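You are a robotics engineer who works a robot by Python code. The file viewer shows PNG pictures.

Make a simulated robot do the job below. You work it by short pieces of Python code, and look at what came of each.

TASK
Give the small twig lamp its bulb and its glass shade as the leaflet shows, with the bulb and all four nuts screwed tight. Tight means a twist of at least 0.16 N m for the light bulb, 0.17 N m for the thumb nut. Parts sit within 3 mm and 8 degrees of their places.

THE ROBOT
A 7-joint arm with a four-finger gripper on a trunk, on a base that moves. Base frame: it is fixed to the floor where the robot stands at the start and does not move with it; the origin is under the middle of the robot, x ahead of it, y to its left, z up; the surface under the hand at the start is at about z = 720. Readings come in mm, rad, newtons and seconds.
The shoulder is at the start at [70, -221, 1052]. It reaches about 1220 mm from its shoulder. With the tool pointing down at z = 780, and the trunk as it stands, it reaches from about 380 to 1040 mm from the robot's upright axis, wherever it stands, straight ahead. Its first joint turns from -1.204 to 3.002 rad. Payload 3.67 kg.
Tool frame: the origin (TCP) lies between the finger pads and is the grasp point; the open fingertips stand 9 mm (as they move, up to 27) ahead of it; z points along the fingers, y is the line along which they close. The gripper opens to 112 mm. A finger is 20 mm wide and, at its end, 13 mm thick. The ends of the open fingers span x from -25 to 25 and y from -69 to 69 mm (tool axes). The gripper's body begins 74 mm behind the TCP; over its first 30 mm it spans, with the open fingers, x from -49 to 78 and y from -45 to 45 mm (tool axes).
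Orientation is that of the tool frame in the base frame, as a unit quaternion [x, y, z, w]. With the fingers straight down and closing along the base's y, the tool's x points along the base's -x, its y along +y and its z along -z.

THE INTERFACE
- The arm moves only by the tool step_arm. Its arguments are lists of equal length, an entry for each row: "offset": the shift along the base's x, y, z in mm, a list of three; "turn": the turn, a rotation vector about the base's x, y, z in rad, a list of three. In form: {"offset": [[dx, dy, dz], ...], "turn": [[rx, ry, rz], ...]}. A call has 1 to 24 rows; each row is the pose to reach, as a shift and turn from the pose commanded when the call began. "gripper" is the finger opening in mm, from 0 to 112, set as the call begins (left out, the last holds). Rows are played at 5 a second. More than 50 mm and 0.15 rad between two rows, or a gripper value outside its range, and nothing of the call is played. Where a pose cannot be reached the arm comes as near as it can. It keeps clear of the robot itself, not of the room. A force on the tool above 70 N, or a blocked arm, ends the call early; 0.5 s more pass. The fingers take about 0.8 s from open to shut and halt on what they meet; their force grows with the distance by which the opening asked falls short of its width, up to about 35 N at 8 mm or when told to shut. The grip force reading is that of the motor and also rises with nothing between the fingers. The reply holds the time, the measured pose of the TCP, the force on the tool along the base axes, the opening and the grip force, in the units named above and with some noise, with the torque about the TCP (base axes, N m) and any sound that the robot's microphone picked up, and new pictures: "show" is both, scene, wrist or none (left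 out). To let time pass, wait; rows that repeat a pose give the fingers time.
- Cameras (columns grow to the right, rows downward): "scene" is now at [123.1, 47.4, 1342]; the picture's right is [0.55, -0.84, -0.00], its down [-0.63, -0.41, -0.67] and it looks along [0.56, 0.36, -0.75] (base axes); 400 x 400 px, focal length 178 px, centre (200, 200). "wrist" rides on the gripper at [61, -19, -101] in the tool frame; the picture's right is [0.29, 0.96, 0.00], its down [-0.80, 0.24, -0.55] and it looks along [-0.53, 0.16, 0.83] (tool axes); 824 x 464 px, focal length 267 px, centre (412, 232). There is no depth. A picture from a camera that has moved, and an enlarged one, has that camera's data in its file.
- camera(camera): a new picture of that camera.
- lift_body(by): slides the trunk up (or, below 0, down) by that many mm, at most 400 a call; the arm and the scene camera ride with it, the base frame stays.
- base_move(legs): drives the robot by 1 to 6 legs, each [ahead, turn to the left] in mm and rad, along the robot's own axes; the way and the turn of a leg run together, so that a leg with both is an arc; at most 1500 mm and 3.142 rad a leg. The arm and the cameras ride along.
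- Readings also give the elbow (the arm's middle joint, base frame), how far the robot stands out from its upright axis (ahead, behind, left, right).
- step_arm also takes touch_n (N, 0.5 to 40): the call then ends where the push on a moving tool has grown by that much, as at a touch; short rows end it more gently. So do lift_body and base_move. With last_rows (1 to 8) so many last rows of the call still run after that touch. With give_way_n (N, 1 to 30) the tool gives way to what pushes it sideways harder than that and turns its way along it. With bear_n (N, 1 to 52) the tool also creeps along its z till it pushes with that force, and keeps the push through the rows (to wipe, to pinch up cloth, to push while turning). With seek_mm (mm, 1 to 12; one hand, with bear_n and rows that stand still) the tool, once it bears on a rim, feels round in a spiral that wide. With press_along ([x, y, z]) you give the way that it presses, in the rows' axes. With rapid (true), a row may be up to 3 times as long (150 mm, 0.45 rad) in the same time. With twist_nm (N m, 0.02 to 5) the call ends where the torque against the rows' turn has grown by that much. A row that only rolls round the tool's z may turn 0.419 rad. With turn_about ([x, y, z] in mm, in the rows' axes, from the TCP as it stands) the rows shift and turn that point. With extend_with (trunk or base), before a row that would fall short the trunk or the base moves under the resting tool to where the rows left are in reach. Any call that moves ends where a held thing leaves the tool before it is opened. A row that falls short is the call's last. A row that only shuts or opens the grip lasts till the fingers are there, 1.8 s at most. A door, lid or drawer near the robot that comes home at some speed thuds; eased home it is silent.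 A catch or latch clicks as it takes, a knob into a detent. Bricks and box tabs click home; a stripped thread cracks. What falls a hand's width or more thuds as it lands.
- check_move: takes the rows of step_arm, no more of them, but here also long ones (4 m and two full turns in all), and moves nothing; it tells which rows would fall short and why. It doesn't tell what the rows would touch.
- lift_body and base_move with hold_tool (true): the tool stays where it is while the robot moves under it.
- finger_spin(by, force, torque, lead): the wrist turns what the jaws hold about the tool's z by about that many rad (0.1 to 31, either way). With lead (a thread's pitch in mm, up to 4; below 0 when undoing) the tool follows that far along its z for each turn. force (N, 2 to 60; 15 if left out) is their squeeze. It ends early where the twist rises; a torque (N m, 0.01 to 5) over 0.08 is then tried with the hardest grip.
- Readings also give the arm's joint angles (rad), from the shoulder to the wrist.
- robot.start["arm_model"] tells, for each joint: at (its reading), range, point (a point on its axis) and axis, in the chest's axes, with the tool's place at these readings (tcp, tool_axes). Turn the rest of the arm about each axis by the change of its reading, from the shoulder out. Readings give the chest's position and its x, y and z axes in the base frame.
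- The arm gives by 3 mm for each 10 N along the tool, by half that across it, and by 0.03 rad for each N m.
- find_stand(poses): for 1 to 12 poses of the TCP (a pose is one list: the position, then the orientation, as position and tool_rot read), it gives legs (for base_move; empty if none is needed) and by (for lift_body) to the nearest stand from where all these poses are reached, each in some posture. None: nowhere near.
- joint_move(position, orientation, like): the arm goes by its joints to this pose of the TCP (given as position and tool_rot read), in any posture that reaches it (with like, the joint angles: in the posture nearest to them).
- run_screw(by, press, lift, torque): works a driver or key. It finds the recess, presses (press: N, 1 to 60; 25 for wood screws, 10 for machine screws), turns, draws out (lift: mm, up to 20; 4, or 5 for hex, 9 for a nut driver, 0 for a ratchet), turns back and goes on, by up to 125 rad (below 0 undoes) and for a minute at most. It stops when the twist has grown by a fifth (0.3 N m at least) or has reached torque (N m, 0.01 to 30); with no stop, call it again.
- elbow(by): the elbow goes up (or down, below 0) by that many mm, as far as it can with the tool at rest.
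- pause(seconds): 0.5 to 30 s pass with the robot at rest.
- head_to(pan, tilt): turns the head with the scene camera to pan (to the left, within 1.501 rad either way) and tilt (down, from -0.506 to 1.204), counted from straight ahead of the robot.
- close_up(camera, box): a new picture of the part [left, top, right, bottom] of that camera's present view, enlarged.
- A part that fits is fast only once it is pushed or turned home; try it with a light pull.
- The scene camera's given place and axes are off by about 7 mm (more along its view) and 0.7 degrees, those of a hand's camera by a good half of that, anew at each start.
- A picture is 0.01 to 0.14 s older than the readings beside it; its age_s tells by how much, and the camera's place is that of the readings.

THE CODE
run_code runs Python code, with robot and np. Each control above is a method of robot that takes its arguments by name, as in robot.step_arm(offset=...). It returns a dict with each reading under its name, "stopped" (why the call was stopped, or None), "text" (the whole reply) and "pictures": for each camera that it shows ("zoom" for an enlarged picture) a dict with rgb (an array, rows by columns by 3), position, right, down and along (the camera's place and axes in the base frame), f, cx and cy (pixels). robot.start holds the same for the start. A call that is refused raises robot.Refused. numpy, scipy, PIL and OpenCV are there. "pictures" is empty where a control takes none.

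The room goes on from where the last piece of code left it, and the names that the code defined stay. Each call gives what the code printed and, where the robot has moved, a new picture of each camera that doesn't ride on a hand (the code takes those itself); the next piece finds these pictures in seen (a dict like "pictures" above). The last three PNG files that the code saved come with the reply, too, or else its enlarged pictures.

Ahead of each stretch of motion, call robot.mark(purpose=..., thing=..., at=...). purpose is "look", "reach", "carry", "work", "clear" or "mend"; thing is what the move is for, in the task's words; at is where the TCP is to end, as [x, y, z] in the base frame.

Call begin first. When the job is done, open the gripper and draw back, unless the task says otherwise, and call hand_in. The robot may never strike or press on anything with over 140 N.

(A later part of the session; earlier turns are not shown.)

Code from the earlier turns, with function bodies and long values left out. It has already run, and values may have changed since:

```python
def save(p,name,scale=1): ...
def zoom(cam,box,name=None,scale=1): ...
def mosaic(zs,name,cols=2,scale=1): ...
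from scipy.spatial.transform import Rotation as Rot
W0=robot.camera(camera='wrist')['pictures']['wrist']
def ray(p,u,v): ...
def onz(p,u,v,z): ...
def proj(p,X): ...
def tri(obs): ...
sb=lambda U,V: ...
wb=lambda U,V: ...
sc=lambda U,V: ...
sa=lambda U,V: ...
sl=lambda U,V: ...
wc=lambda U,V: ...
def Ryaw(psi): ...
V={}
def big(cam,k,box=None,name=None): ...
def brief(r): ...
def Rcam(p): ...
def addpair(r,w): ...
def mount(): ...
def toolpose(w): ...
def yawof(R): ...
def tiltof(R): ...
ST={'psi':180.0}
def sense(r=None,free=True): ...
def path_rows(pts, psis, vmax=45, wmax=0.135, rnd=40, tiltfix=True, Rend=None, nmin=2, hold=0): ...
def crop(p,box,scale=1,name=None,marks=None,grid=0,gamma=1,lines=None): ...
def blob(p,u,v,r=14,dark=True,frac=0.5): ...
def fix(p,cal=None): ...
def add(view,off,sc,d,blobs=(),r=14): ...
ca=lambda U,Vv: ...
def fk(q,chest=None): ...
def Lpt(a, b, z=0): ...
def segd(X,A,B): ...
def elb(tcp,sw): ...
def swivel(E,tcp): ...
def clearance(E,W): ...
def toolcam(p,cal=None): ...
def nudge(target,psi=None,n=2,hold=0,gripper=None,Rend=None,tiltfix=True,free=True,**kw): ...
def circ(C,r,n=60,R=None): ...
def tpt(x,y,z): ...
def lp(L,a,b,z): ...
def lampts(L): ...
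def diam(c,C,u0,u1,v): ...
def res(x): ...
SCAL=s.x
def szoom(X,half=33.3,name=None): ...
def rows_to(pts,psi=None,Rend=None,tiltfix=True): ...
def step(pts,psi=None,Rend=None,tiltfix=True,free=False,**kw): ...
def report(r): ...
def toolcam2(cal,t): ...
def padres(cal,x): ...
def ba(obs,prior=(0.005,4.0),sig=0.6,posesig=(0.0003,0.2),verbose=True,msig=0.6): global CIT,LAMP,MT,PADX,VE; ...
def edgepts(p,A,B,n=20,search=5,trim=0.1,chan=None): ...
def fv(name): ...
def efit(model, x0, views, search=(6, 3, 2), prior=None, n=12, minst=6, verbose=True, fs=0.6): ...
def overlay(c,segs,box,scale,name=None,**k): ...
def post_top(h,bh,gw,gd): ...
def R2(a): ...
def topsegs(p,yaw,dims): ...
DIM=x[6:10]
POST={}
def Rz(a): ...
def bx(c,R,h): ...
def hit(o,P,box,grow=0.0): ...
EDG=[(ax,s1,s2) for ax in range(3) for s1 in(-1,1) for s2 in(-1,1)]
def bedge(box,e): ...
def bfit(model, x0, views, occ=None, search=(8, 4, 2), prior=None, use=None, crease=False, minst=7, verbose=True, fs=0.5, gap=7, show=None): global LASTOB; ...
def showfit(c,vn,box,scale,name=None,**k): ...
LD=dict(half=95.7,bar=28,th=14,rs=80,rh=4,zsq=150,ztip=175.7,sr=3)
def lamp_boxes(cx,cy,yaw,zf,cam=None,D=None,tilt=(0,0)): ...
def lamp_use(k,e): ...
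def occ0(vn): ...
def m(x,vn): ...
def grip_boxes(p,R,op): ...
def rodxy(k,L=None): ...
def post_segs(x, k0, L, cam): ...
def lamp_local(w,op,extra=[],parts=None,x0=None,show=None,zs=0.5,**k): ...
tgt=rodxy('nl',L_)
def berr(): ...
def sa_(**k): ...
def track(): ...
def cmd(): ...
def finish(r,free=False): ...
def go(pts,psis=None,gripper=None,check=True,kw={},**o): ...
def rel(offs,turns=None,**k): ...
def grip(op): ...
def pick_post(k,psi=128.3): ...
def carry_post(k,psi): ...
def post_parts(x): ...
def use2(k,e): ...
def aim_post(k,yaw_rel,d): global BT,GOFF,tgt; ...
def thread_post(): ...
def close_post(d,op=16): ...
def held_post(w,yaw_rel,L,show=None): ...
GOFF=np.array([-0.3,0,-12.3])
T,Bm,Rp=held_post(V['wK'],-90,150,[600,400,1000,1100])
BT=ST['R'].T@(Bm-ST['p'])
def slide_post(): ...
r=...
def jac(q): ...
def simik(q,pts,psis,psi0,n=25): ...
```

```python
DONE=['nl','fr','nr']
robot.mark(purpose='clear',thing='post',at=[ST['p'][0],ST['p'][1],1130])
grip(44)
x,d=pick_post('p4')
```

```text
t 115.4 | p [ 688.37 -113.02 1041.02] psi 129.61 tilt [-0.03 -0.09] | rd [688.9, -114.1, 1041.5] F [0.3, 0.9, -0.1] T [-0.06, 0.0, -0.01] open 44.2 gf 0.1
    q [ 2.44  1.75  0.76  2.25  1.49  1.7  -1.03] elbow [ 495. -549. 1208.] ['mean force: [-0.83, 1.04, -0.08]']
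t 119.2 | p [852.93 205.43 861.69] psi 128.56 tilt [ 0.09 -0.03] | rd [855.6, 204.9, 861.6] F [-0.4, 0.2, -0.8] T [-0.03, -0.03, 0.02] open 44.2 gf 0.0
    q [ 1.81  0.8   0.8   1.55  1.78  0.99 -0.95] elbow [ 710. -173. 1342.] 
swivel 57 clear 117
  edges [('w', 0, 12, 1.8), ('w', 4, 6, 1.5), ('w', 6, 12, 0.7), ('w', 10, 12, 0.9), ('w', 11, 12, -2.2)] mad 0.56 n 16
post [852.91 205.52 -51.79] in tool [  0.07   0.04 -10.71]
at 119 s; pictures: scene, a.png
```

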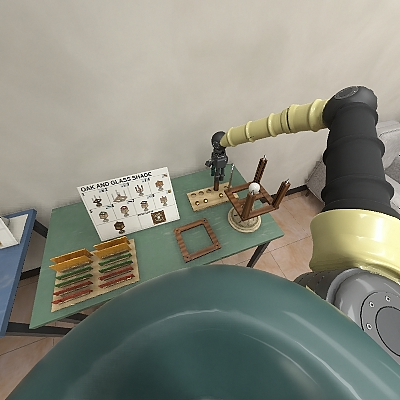

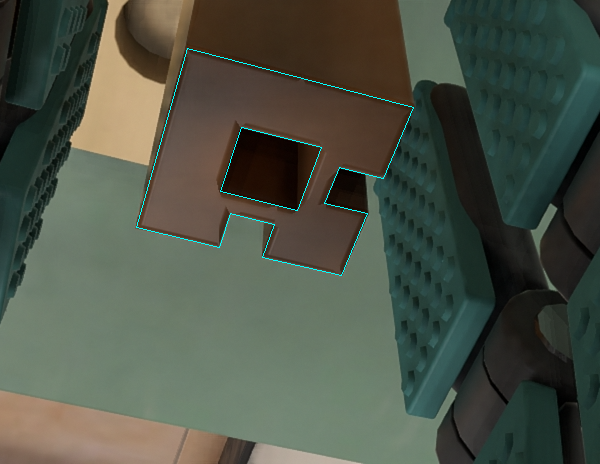

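```python
close_post(d); carry_post('fl',39.66); aim_post('fl',180,np.array([0.3,0,-11]))
```

```text
t 119.7 | p [851.83 204.9  861.68] psi 128.54 tilt [0.04 0.07] | rd [854.2, 205.2, 862.9] F [-0.3, 0.0, 0.9] T [0.01, 0.03, 0.01] open 23.9 gf 25.2
    q [ 1.81  0.8   0.8   1.55  1.78  0.99 -0.95] elbow [ 708. -176. 1342.] ['mean force: [0.0, -0.02, -0.21]']
t 123.9 | p [ 710.24  112.1  1228.63] psi 39.92 tilt [0.01 0.06] | rd [709.9, 111.5, 1229.3] F [-1.0, 0.8, -0.4] T [0.0, 0.0, -0.03] open 23.9 gf 34.5
    q [2.57 1.02 0.7  2.01 2.01 1.42 0.72] elbow [ 605. -355. 1505.] 
score 393 post top in tool [  0.67  -0.32 -11.18] bottom in tool [  0.61   0.53 138.81] yaw rel -0.23
  off edges [('w', 'barL', (1, 1, -1), 12, 2.1), ('w', 'barL', (1, 1, 1), 8, 2.0), ('w', 'studfr', (2, -1, -1), 7, -1.2)] mad 0.29 edges 17 pts 224
lamp [699.35   0.66  39.48 903.46] shift [ 1.5   0.91 -0.18  1.16]
bottom [ 711.08  112.23 1089.81] rod [710.22 113.2 ] err [ 0.86 -0.97]
at 124 s; pictures: scene, a.png, b.png
```

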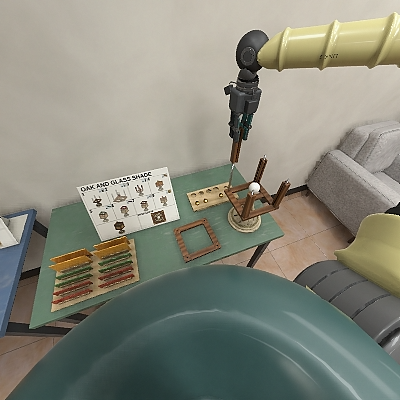

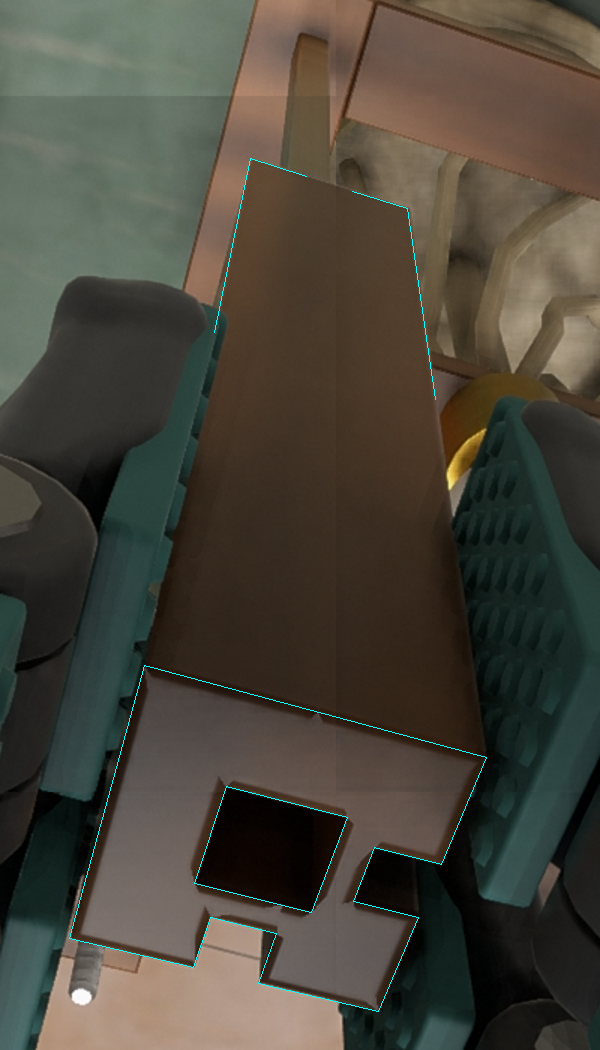

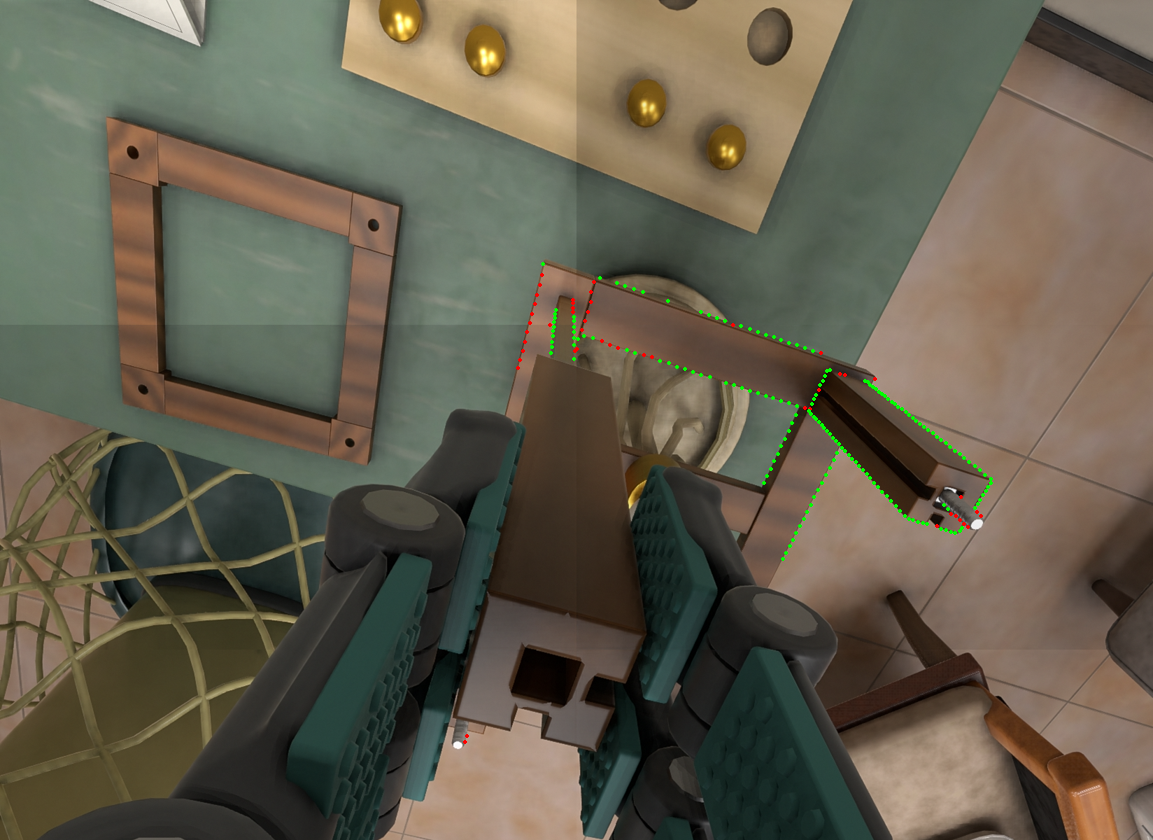

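```python
V['wK4']=V['wK']
r=thread_post()
if not r['stopped'] and np.abs(r['ft_force']).max()<4: r=slide_post()
save(ST['w'],'a.png')
z=szoom([698,0,980],half=40); crop(z,[0,0,400,400],2.2,'b.png')
z=szoom([230,590,750],half=45,name='sR'); crop(z,[0,0,400,400],2.5,'c.png',grid=50)
```

```text
t 126.7 | p [ 709.87  111.86 1179.64] psi 39.37 tilt [-0.03 -0.15] | rd [709.9, 113.9, 1181.0] F [-0.4, -0.6, 0.6] T [-0.09, 0.12, -0.02] open 23.9 gf 34.1
    q [2.52 1.02 0.66 2.04 1.96 1.35 0.74] elbow [ 612. -351. 1494.] 
bottom err [ 0.37 -1.71] z 1040.828838022793
t 129.4 | p [ 709.57  113.03 1041.95] psi 39.43 tilt [-0.12 -0.2 ] | rd [709.4, 112.0, 1043.2] F [0.1, -4.7, 1.4] T [0.12, 0.06, -0.02] open 23.9 gf 34.5
    q [2.34 1.   0.58 2.08 1.79 1.14 0.81] elbow [ 639. -322. 1460.] 
bottom z 903.13035782345
at 129 s; pictures: scene, a.png, b.png, c.png
```

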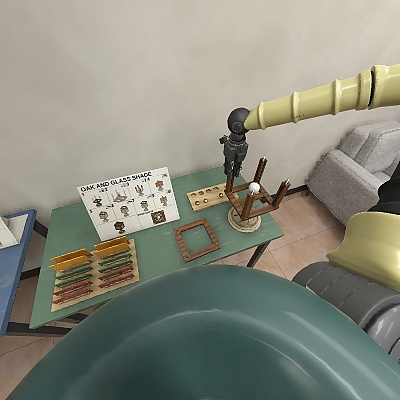

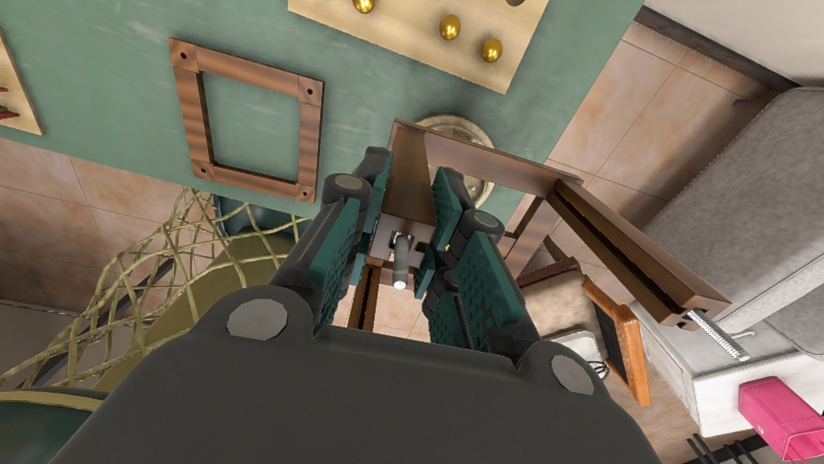

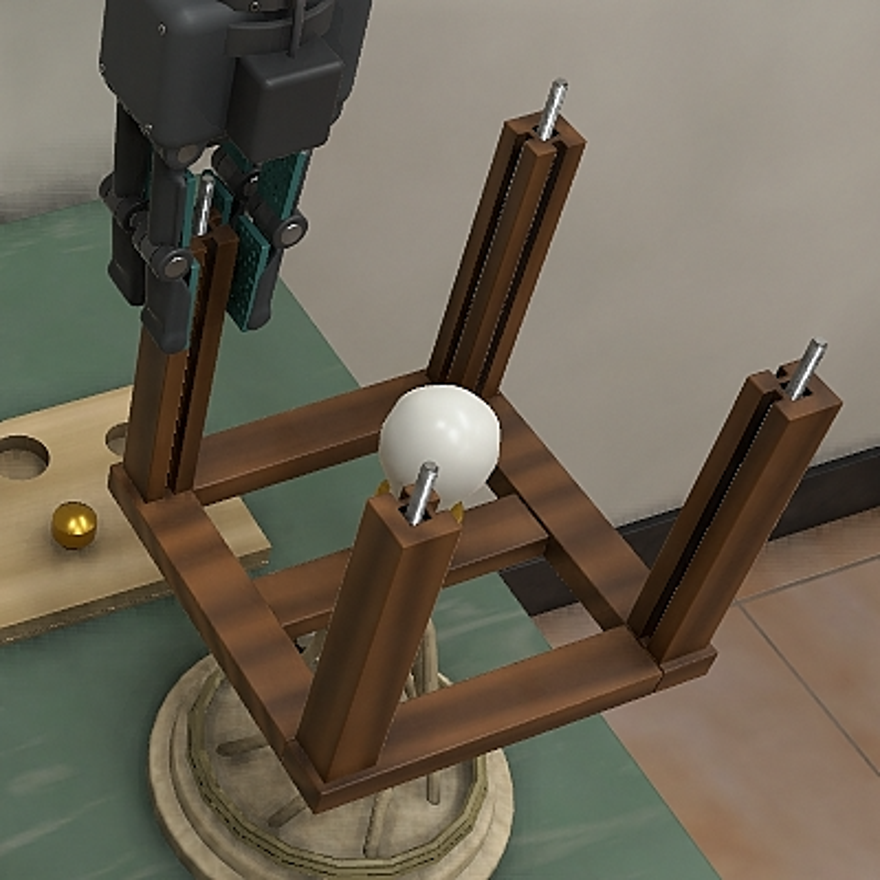

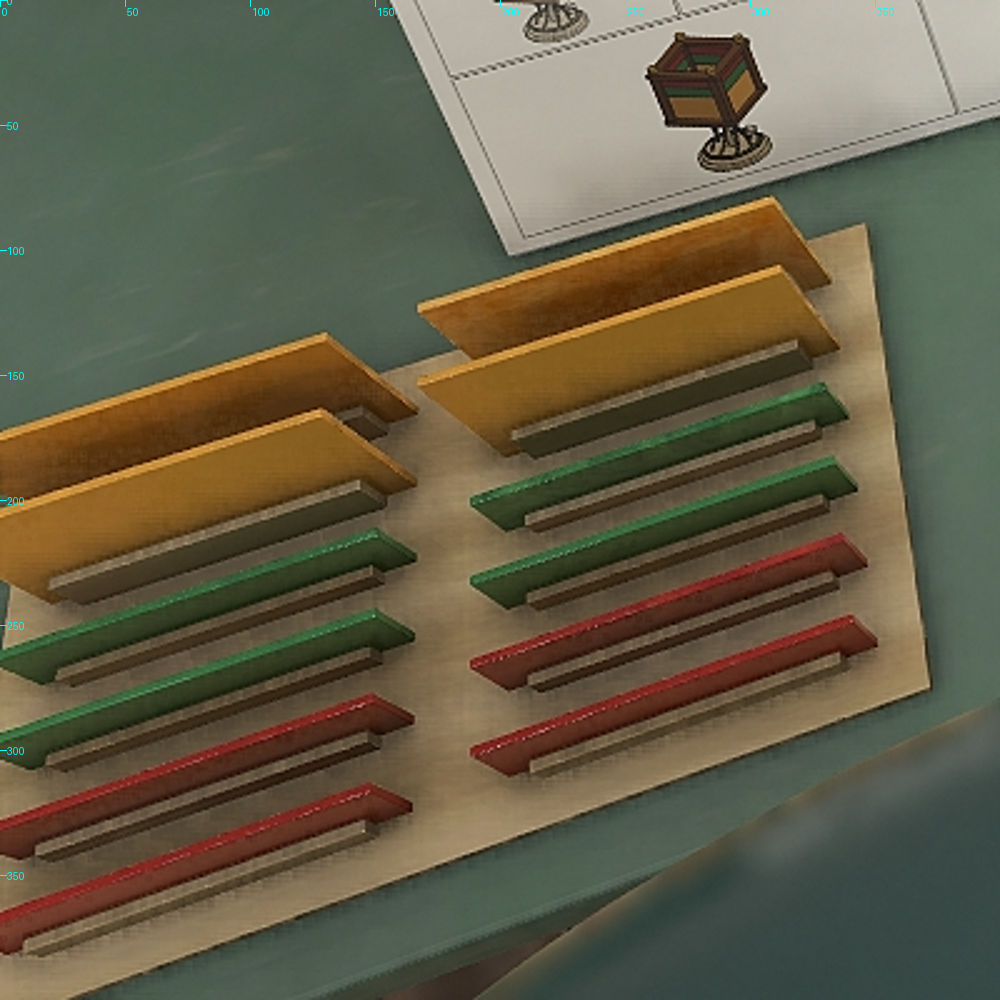

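```python
sR=fix(V['sR'],SCAL); w0=fix(W0)
sr=lambda U,Vv:(sR,U/2.5,Vv/2.5); wc=lambda U,Vv:(w0,495+U*315/1318,Vv*315/1318)
for a,b in [((772,199),(226,428)),((418,307),(654,262)),((779,267),(217,330)),((418,379),(664,149)),((324,335),(770,216)),((823,385),(159,222)),((471,499),(572,45)),((864,224),(112,471))]: print(tri([sr(*a),wc(*b)]))
RK=np.array([303.,555,-51.5,35,174,144,3.6,723,84,35,30])
def rack_pane(x,row,col):
    # rows 0,1 red; 2,3 green; 4,5 amber. col 0 is the right one. origin: row 4, col 0
    R=Rz(x[2]); h=x[8] if row>=4 else x[9] if row>=2 else x[10]
    return bx(np.r_[x[:2],x[7]+h/2]+R@[-col*x[4],(row-4)*x[3],0],R,[x[5]/2,x[6]/2,h/2])
def rack_boxes(x,left): return {(r_,c_):rack_pane(x,r_,c_) for r_,c_ in left}
def rack_rails(x):
    out=[]; R=Rz(x[2])
    for r_ in range(6):
        for c_ in range(2):
            h=20 if r_>=4 else 10
            out.append(bx(np.r_[x[:2],x[7]+h/2]+R@[-c_*x[4],(r_-4)*x[3],0],R,[61,8,h/2]))
    return out
LEFT=[(r_,c_) for r_ in range(6) for c_ in range(2)]
def wire(B): return [bedge(b,e)[:2] for b in B.values() for e in EDG]
overlay(sR,wire(rack_boxes(RK,LEFT)),[0,50,400,400],2.5,'a.png')
overlay(fv('w1'),wire(rack_boxes(RK,LEFT)),[1200,0,2472,500],1,'b.png')
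```

```text
(array([364.47, 522.01, 811.81]), [0.11, 0.11])
(array([276.75, 633.56, 811.95]), [0.03, 0.03])
(array([338.07, 501.06, 812.68]), [0.03, 0.03])
(array([250.87, 611.72, 813.57]), [0.08, 0.08])
(array([254.67, 661.68, 811.81]), [0.5, 0.5])
(array([311.09, 481.17, 765.78]), [0.78, 0.78])
(array([224.22, 591.79, 765.75]), [0.01, 0.01])
(array([393.53, 522.62, 731.94]), [0.19, 0.19])
at 129 s; pictures: a.png, b.png
```

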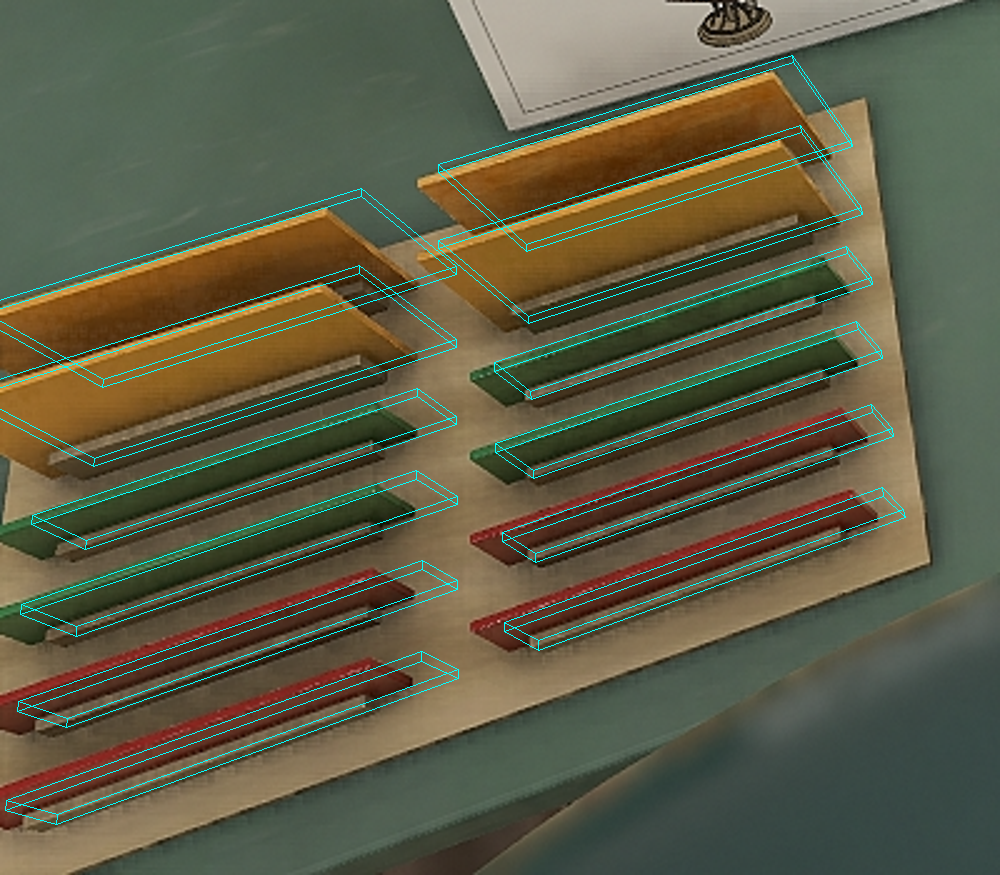

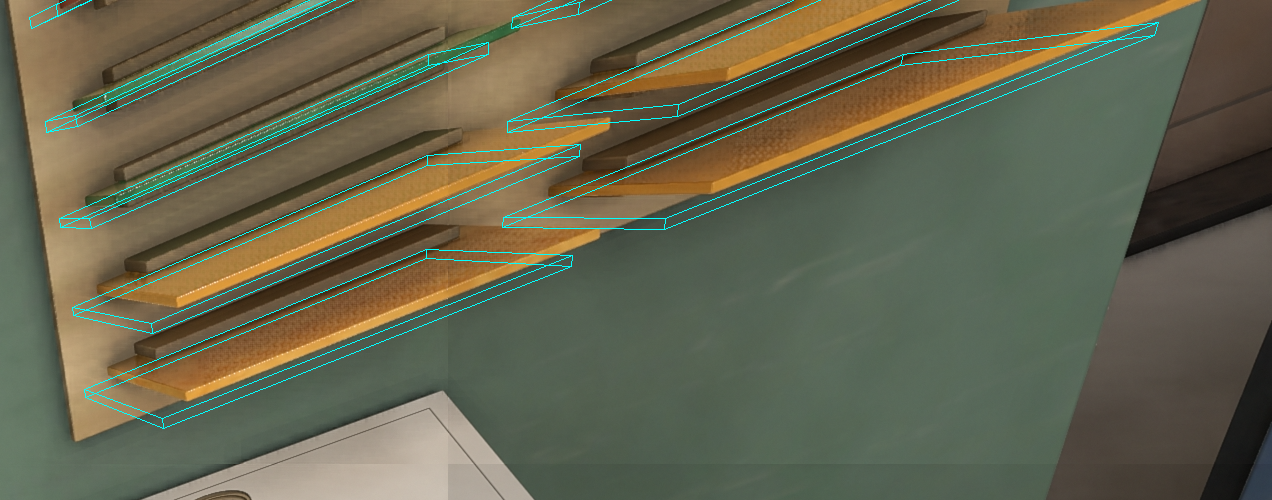

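```python
RK=np.array([294.5,556.4,-51.8,34,177.7,141.7,3.4,731,81.5,34.5,34])
vs={'w1':fv('w1'),'sR':sR}
def m(x,vn):
    y=x[:11].copy()
    if vn=='sR': y[:2]+=x[11:13]
    return rack_boxes(y,LEFT)
x=bfit(m,np.r_[RK,0,0],vs,occ=lambda vn:rack_rails(RK),search=(6,4,2),prior=lambda x:x[11:13]/0.5,use=lambda k,e:not(e[0]==0 and e[2]==-1))
print(x); RK=x[:11]
overlay(sR,wire(m(x,'sR')),[0,50,400,400],2.5,'a.png')
overlay(vs['w1'],wire(m(x,'w1')),[1200,0,2472,500],1,'b.png')
for r_,c_ in LEFT: print(r_,c_,rack_pane(RK,r_,c_)[0])
```

```text
off edges [('w1', (3, 0), (0, 1, 1), 35, -1.4)] mad 0.16 edges 40 pts 483
[ 292.34  562.78  -51.71   34.3   181.12  144.12    4.02 -639.03 1439.08 1385.07 1393.14    4.58    1.11]
0 0 [184.66 477.78  57.54]
0 1 [ 72.43 619.94  57.54]
1 0 [211.58 499.03  57.54]
1 1 [ 99.35 641.2   57.54]
2 0 [238.5  520.28  53.5 ]
2 1 [126.27 662.45  53.5 ]
3 0 [265.42 541.53  53.5 ]
3 1 [153.19 683.7   53.5 ]
4 0 [292.34 562.78  80.51]
4 1 [180.11 704.95  80.51]
5 0 [319.26 584.04  80.51]
5 1 [207.03 726.2   80.51]
at 129 s; pictures: a.png, b.png
```

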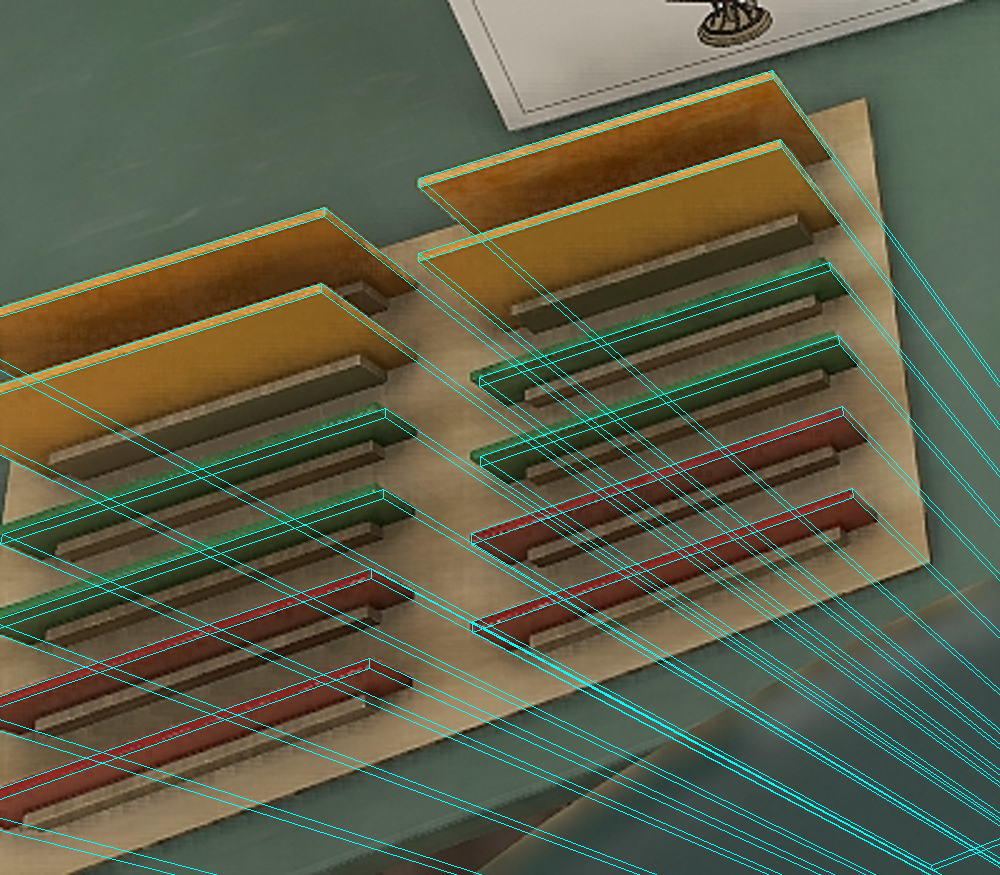

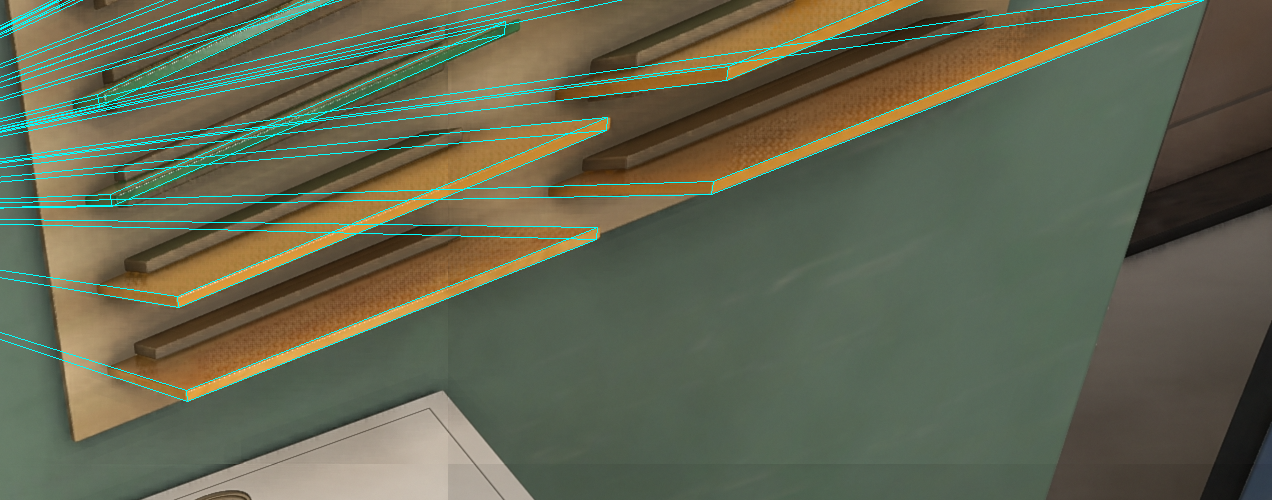

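```python
DONE=['nl','fr','nr','fl']
RK=np.array([293.3,560,-51.71,34.2,180,144,4,725,81,34,34])
robot.mark(purpose='clear',thing='post',at=[ST['p'][0],ST['p'][1],1130])
grip(40)
def pane_tcp(row,col,shift):
    c_,R,h=rack_pane(RK,row,col); t=c_+R[:,0]*shift; t[2]=c_[2]+h[2]+6; return t
t=pane_tcp(4,0,12); p=ST['p'].copy()
robot.mark(purpose='reach',thing='amber pane',at=list(t))
go([[p[0],p[1],1125],[560,250,1125]],[ST['psi'],75],rnd=25) if False else None
o=simik(ST['r']['joint angles'],[[p[0],p[1],1130],[t[0],t[1],1030],[t[0],t[1],t[2]]],[40,128,128],40,10); print(o[-1][0],o[-1][1][3])
for rc in ((5,1),(0,1),(0,0)):
    tt=pane_tcp(*rc,0); o=simik(ST['r']['joint angles'],[[p[0],p[1],1130],[tt[0],tt[1],1030],tt],[40,128,128],40,10); print(rc,o[-1][0],o[-1][1][3])
```

```text
t 130.3 | p [ 710.7   114.29 1042.65] psi 39.50 tilt [-0.14 -0.08] | rd [711.4, 112.3, 1042.2] F [-0.2, 0.1, -0.5] T [0.01, 0.01, -0.03] open 40.5 gf 0.1
    q [2.34 1.   0.58 2.08 1.79 1.14 0.8 ] elbow [ 642. -320. 1461.] ['mean force: [-0.25, -0.65, 0.82]']
[ 1.72 -0.11  0.92  1.66  1.69  0.9   0.11] [ 540.9   254.66 1327.54]
(5, 1) [ 1.58 -0.42  1.    1.12  1.86  1.06 -0.1 ] [ 405.39  345.33 1258.78]
(0, 1) [ 1.63 -0.52  0.91  1.41  1.77  0.9   0.28] [ 361.68  362.66 1277.58]
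(0, 0) [ 1.72 -0.26  0.84  1.82  1.52  0.8   0.48] [ 482.22  300.76 1323.35]
at 130 s; pictures: scene
```

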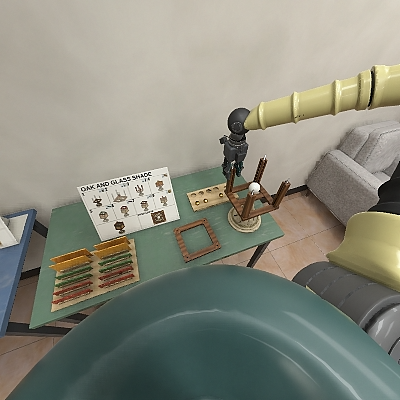

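```python
def to_rack(t,above,psi=128.3,op=22):
    p=ST['p'].copy(); q=p[:2]+(t[:2]-p[:2])*0.22
    pts=[[p[0],p[1],1128],[q[0],q[1],1128],[t[0],t[1],t[2]+above+90],[t[0],t[1],t[2]+above]]
    return go(pts,[ST['psi'],ST['psi']+0.25*(psi-ST['psi']),psi,psi],rnd=[22,70,70],gripper=op,vmax=48)
# the fingers stay wide until they are above the stud, so narrow them only to 30 here
to_rack(t,70,op=32)
w=big('wrist',4,[206,0,618,348],'wR1'); c=fix(w)
overlay(c,wire(rack_boxes(RK,LEFT)),[0,0,1648,1392],0.75,'a.png')
p0_=ST['p'].copy()
for i in range(3):
    r=robot.pause(seconds=0.5); sense(r,False); print(ST['p']-p0_,ST['psi'],tiltof(ST['R']),r['position'])
```

```text
t 135.0 | p [298.83 550.2  881.74] psi 128.45 tilt [-0.04  0.18] | rd [299.1, 549.8, 882.5] F [1.1, 0.0, -0.5] T [-0.01, 0.01, 0.01] open 32.6 gf 0.1
    q [ 1.79 -0.07  1.    1.72  1.74  0.96  0.09] elbow [ 552.  238. 1373.] 
[-0.11  0.1  -0.01] 128.44234665816086 [-0.05  0.18] [299.1, 549.9, 882.6]
[-0.1   0.11  0.1 ] 128.44854879233267 [-0.04  0.18] [299.0, 549.9, 882.6]
[-0.1   0.11  0.09] 128.4469091835453 [-0.04  0.18] [299.0, 549.9, 882.6]
at 137 s; pictures: scene, a.png
```

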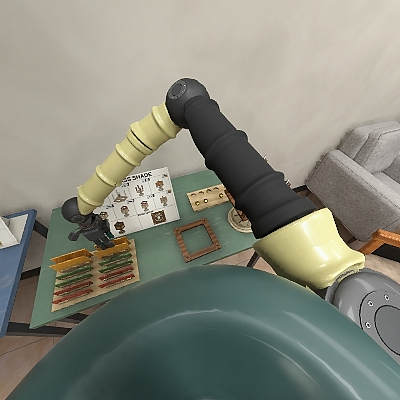

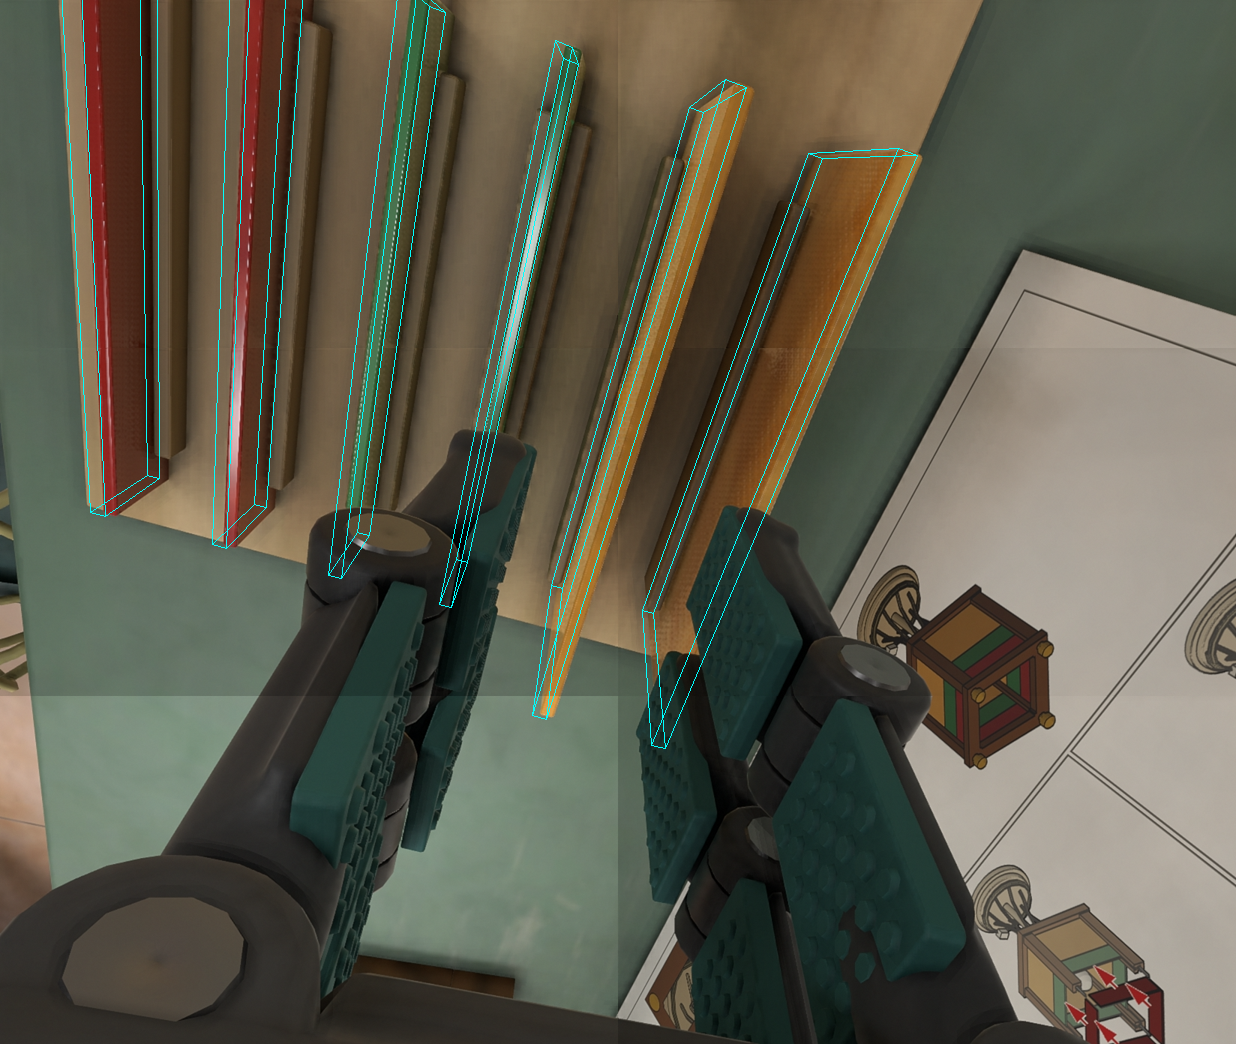

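```python
vs={'w1':fv('w1'),'wR1':fix(V['wR1'])}
def m(x,vn):
    y=x[:11].copy()
    if vn=='w1': y[:2]+=x[11:13]
    return rack_boxes(y,LEFT)
def occ(vn): return rack_rails(RK)+(grip_boxes(*toolpose(V['wR1']),32.6) if vn=='wR1' else [])
RK0=RK.copy(); RK0[:2]+=[1.2,0.9]; RK0[9:11]=[33,30]
x=bfit(m,np.r_[RK0,0,0],vs,occ=occ,search=(10,6,4,2),prior=lambda x:np.r_[x[11:13]/0.5,(x[7]-725)/1],crease=lambda k,e:e[0]==0 and e[2]==1,use=lambda k,e:not(e[0]==0 and e[2]==-1))
print(x)
overlay(vs['wR1'],wire(m(x,'wR1')),[0,0,1300,1000],1,'a.png')
overlay(vs['w1'],wire(m(x,'w1')),[1200,0,2472,500],1,'b.png')
```

```text
off edges [('w1', (2, 0), (0, 1, 1), 21, 1.1), ('wR1', (1, 0), (0, 1, 1), 12, 1.1), ('wR1', (2, 0), (0, 1, 1), 28, 1.9), ('wR1', (3, 0), (0, 1, 1), 16, 1.9), ('wR1', (4, 0), (0, -1, 1), 25, 1.2), ('wR1', (4, 0), (0, 1, 1), 38, -1.0)] mad 0.30 edges 46 pts 851
[294.4  561.33 -51.71  33.87 179.13 143.45   3.58 725.    81.04  32.87  33.07  -1.14  -1.64]
at 137 s; pictures: a.png, b.png
```

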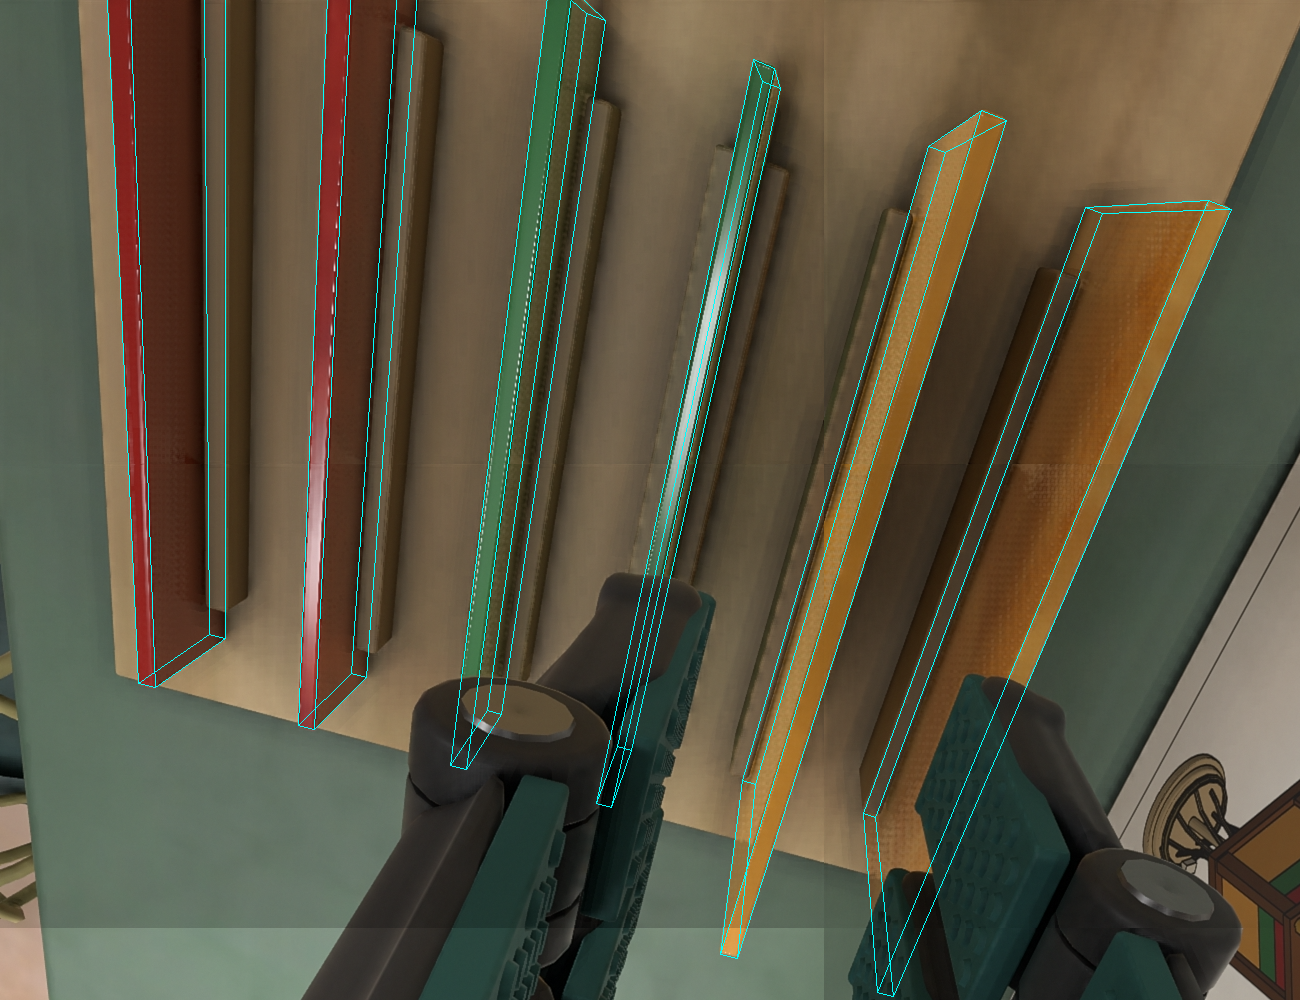

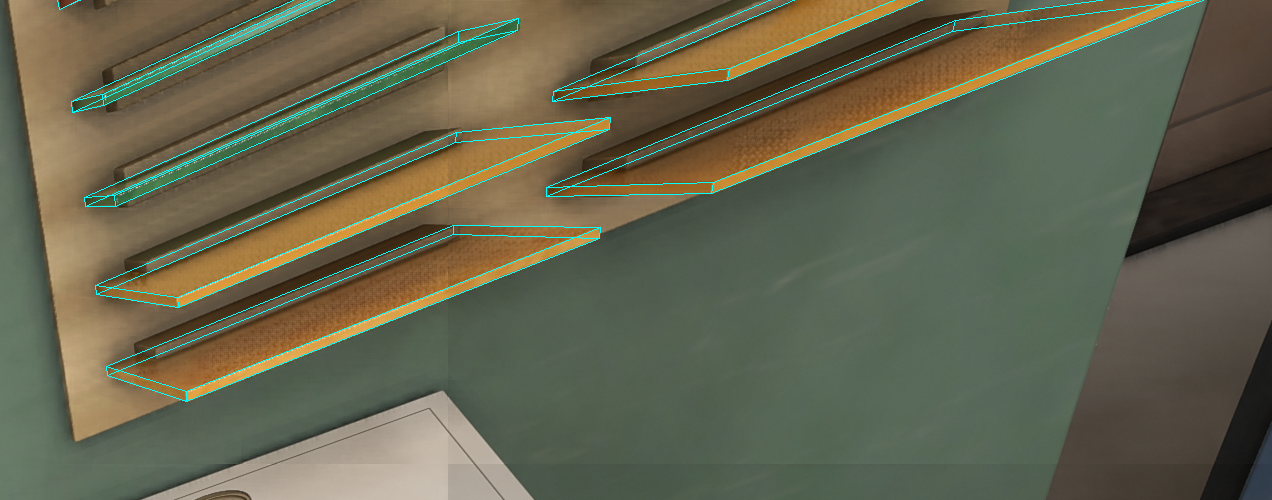

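```python
RK=x[:11].copy(); RK[3:7]=[34,180,144,3.7]; RK[8:11]=[80.5,32.5,32.5]
t=pane_tcp(4,0,12); print(t)
go(t,128.29,gripper=20,vmax=30)
def see_rack_pane(row,col,name=None):
    w=big('wrist',4,[309,0,515,232]); c=fix(w); b0=rack_pane(RK,row,col)
    def m(x,vn): return {'p':bx(b0[0]+b0[1]@[x[0],x[1],x[2]],Rz(x[3])@b0[1],b0[2])}
    occ=rack_rails(RK)+grip_boxes(ST['p'],ST['R'],ST['r']['opening'])
    x=bfit(m,np.zeros(4),{'w':c},occ=lambda vn:occ,search=(16,8,4,2),prior=lambda x:[x[0]/2,x[2]/0.3,x[3]/0.3],use=lambda k,e:not(e[0]==0 and e[2]==-1),minst=5)
    b=m(x,0)['p']; d=ST['R'].T@(b[0]+[0,0,b[2][2]]-ST['p']); print('pane',x,'top middle in tool',d)
    overlay(c,wire({'p':b}),[100,0,724,800],0.9,name or 'a.png'); return d
d=see_rack_pane(4,0)
```

```text
[301.83 551.92 811.5 ]
t 137.7 | p [300.82 552.07 810.76] psi 128.48 tilt [-0.12  0.2 ] | rd [301.4, 552.1, 812.4] F [-0.3, 0.5, 0.5] T [-0.04, -0.03, 0.02] open 20.5 gf 0.0
    q [ 1.7  -0.1   0.93  1.65  1.68  0.91  0.1 ] elbow [ 544.  252. 1326.] 
  off edges [('w', 'p', (1, 1, -1), 6, -1.0)] mad 0.42 edges 3 pts 49
pane [ 0.37 -0.29 -0.06 -0.18] top middle in tool [10.86  0.45  5.36]
at 138 s; pictures: scene, a.png
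```

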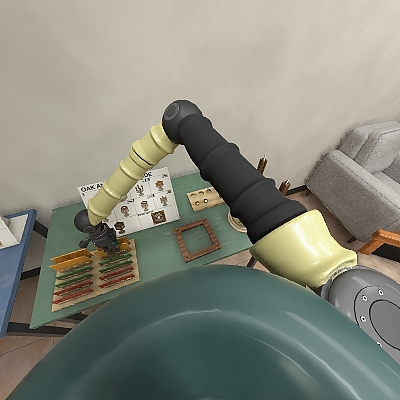

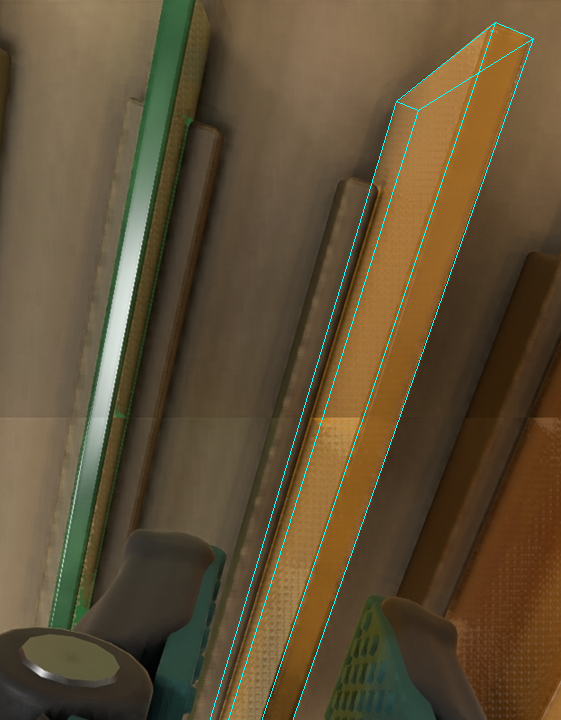

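```python
LP=np.array([698.1,-0.1,39.62,903.4])
SIDE=dict(N=((0,-1),129.62),F=((0,1),129.62),L=((-1,0),39.62),R=((1,0),39.62))
def side_c(s,L=None):
    L=LP if L is None else L; (a,b),_=SIDE[s]; return lp(L,a*LD['rs'],b*LD['rs'],L[3]+150)
def carry_pane(s,d,h,gap=9):
    psi=SIDE[s][1]; R=Ryaw(psi); C=side_c(s); t=C+[0,0,gap]-R@[d[0],0,d[2]+h]; p=ST['p'].copy()
    robot.mark(purpose='carry',thing=PNAME,at=[t[0],t[1],float(SEAT+d[2]+h)])
    zt=1079+16+d[2]+h; q=p[:2]+(t[:2]-p[:2])*0.45
    return go([[p[0],p[1],p[2]+110],[q[0],q[1],zt+5],[t[0],t[1],zt+5],t],[ST['psi'],ST['psi']+0.6*(psi-ST['psi']),psi,psi],rnd=[55,150,22],vmax=48)
PNAME='amber pane'; SEAT=903.4
grip(0); carry_pane('N',d,80.5)
w=big('wrist',4,[206,0,824,348],'wP'); save(ST['w'],'a.png'); crop(w,[500,0,1300,800],1.2,'b.png',grid=100)
```

```text
t 138.5 | p [300.44 552.59 812.13] psi 128.42 tilt [-0.03 -0.27] | rd [302.8, 552.2, 812.5] F [-0.5, 0.2, 1.4] T [0.01, -0.05, -0.03] open 3.9 gf 33.0
    q [ 1.7  -0.1   0.93  1.65  1.68  0.92  0.1 ] elbow [ 539.  253. 1322.] ['mean force: [0.01, -0.21, 0.53]']
t 143.1 | p [ 641.73  -60.21 1148.75] psi 129.48 tilt [ 0.16 -0.02] | rd [644.7, -60.4, 1148.4] F [1.0, 0.5, -1.4] T [-0.03, 0.0, -0.02] open 3.9 gf 32.4
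    q [ 2.51  1.59  0.88  2.33  1.72  1.76 -0.84] elbow [ 538. -520. 1277.]
at 143 s; pictures: scene, a.png, b.png
```

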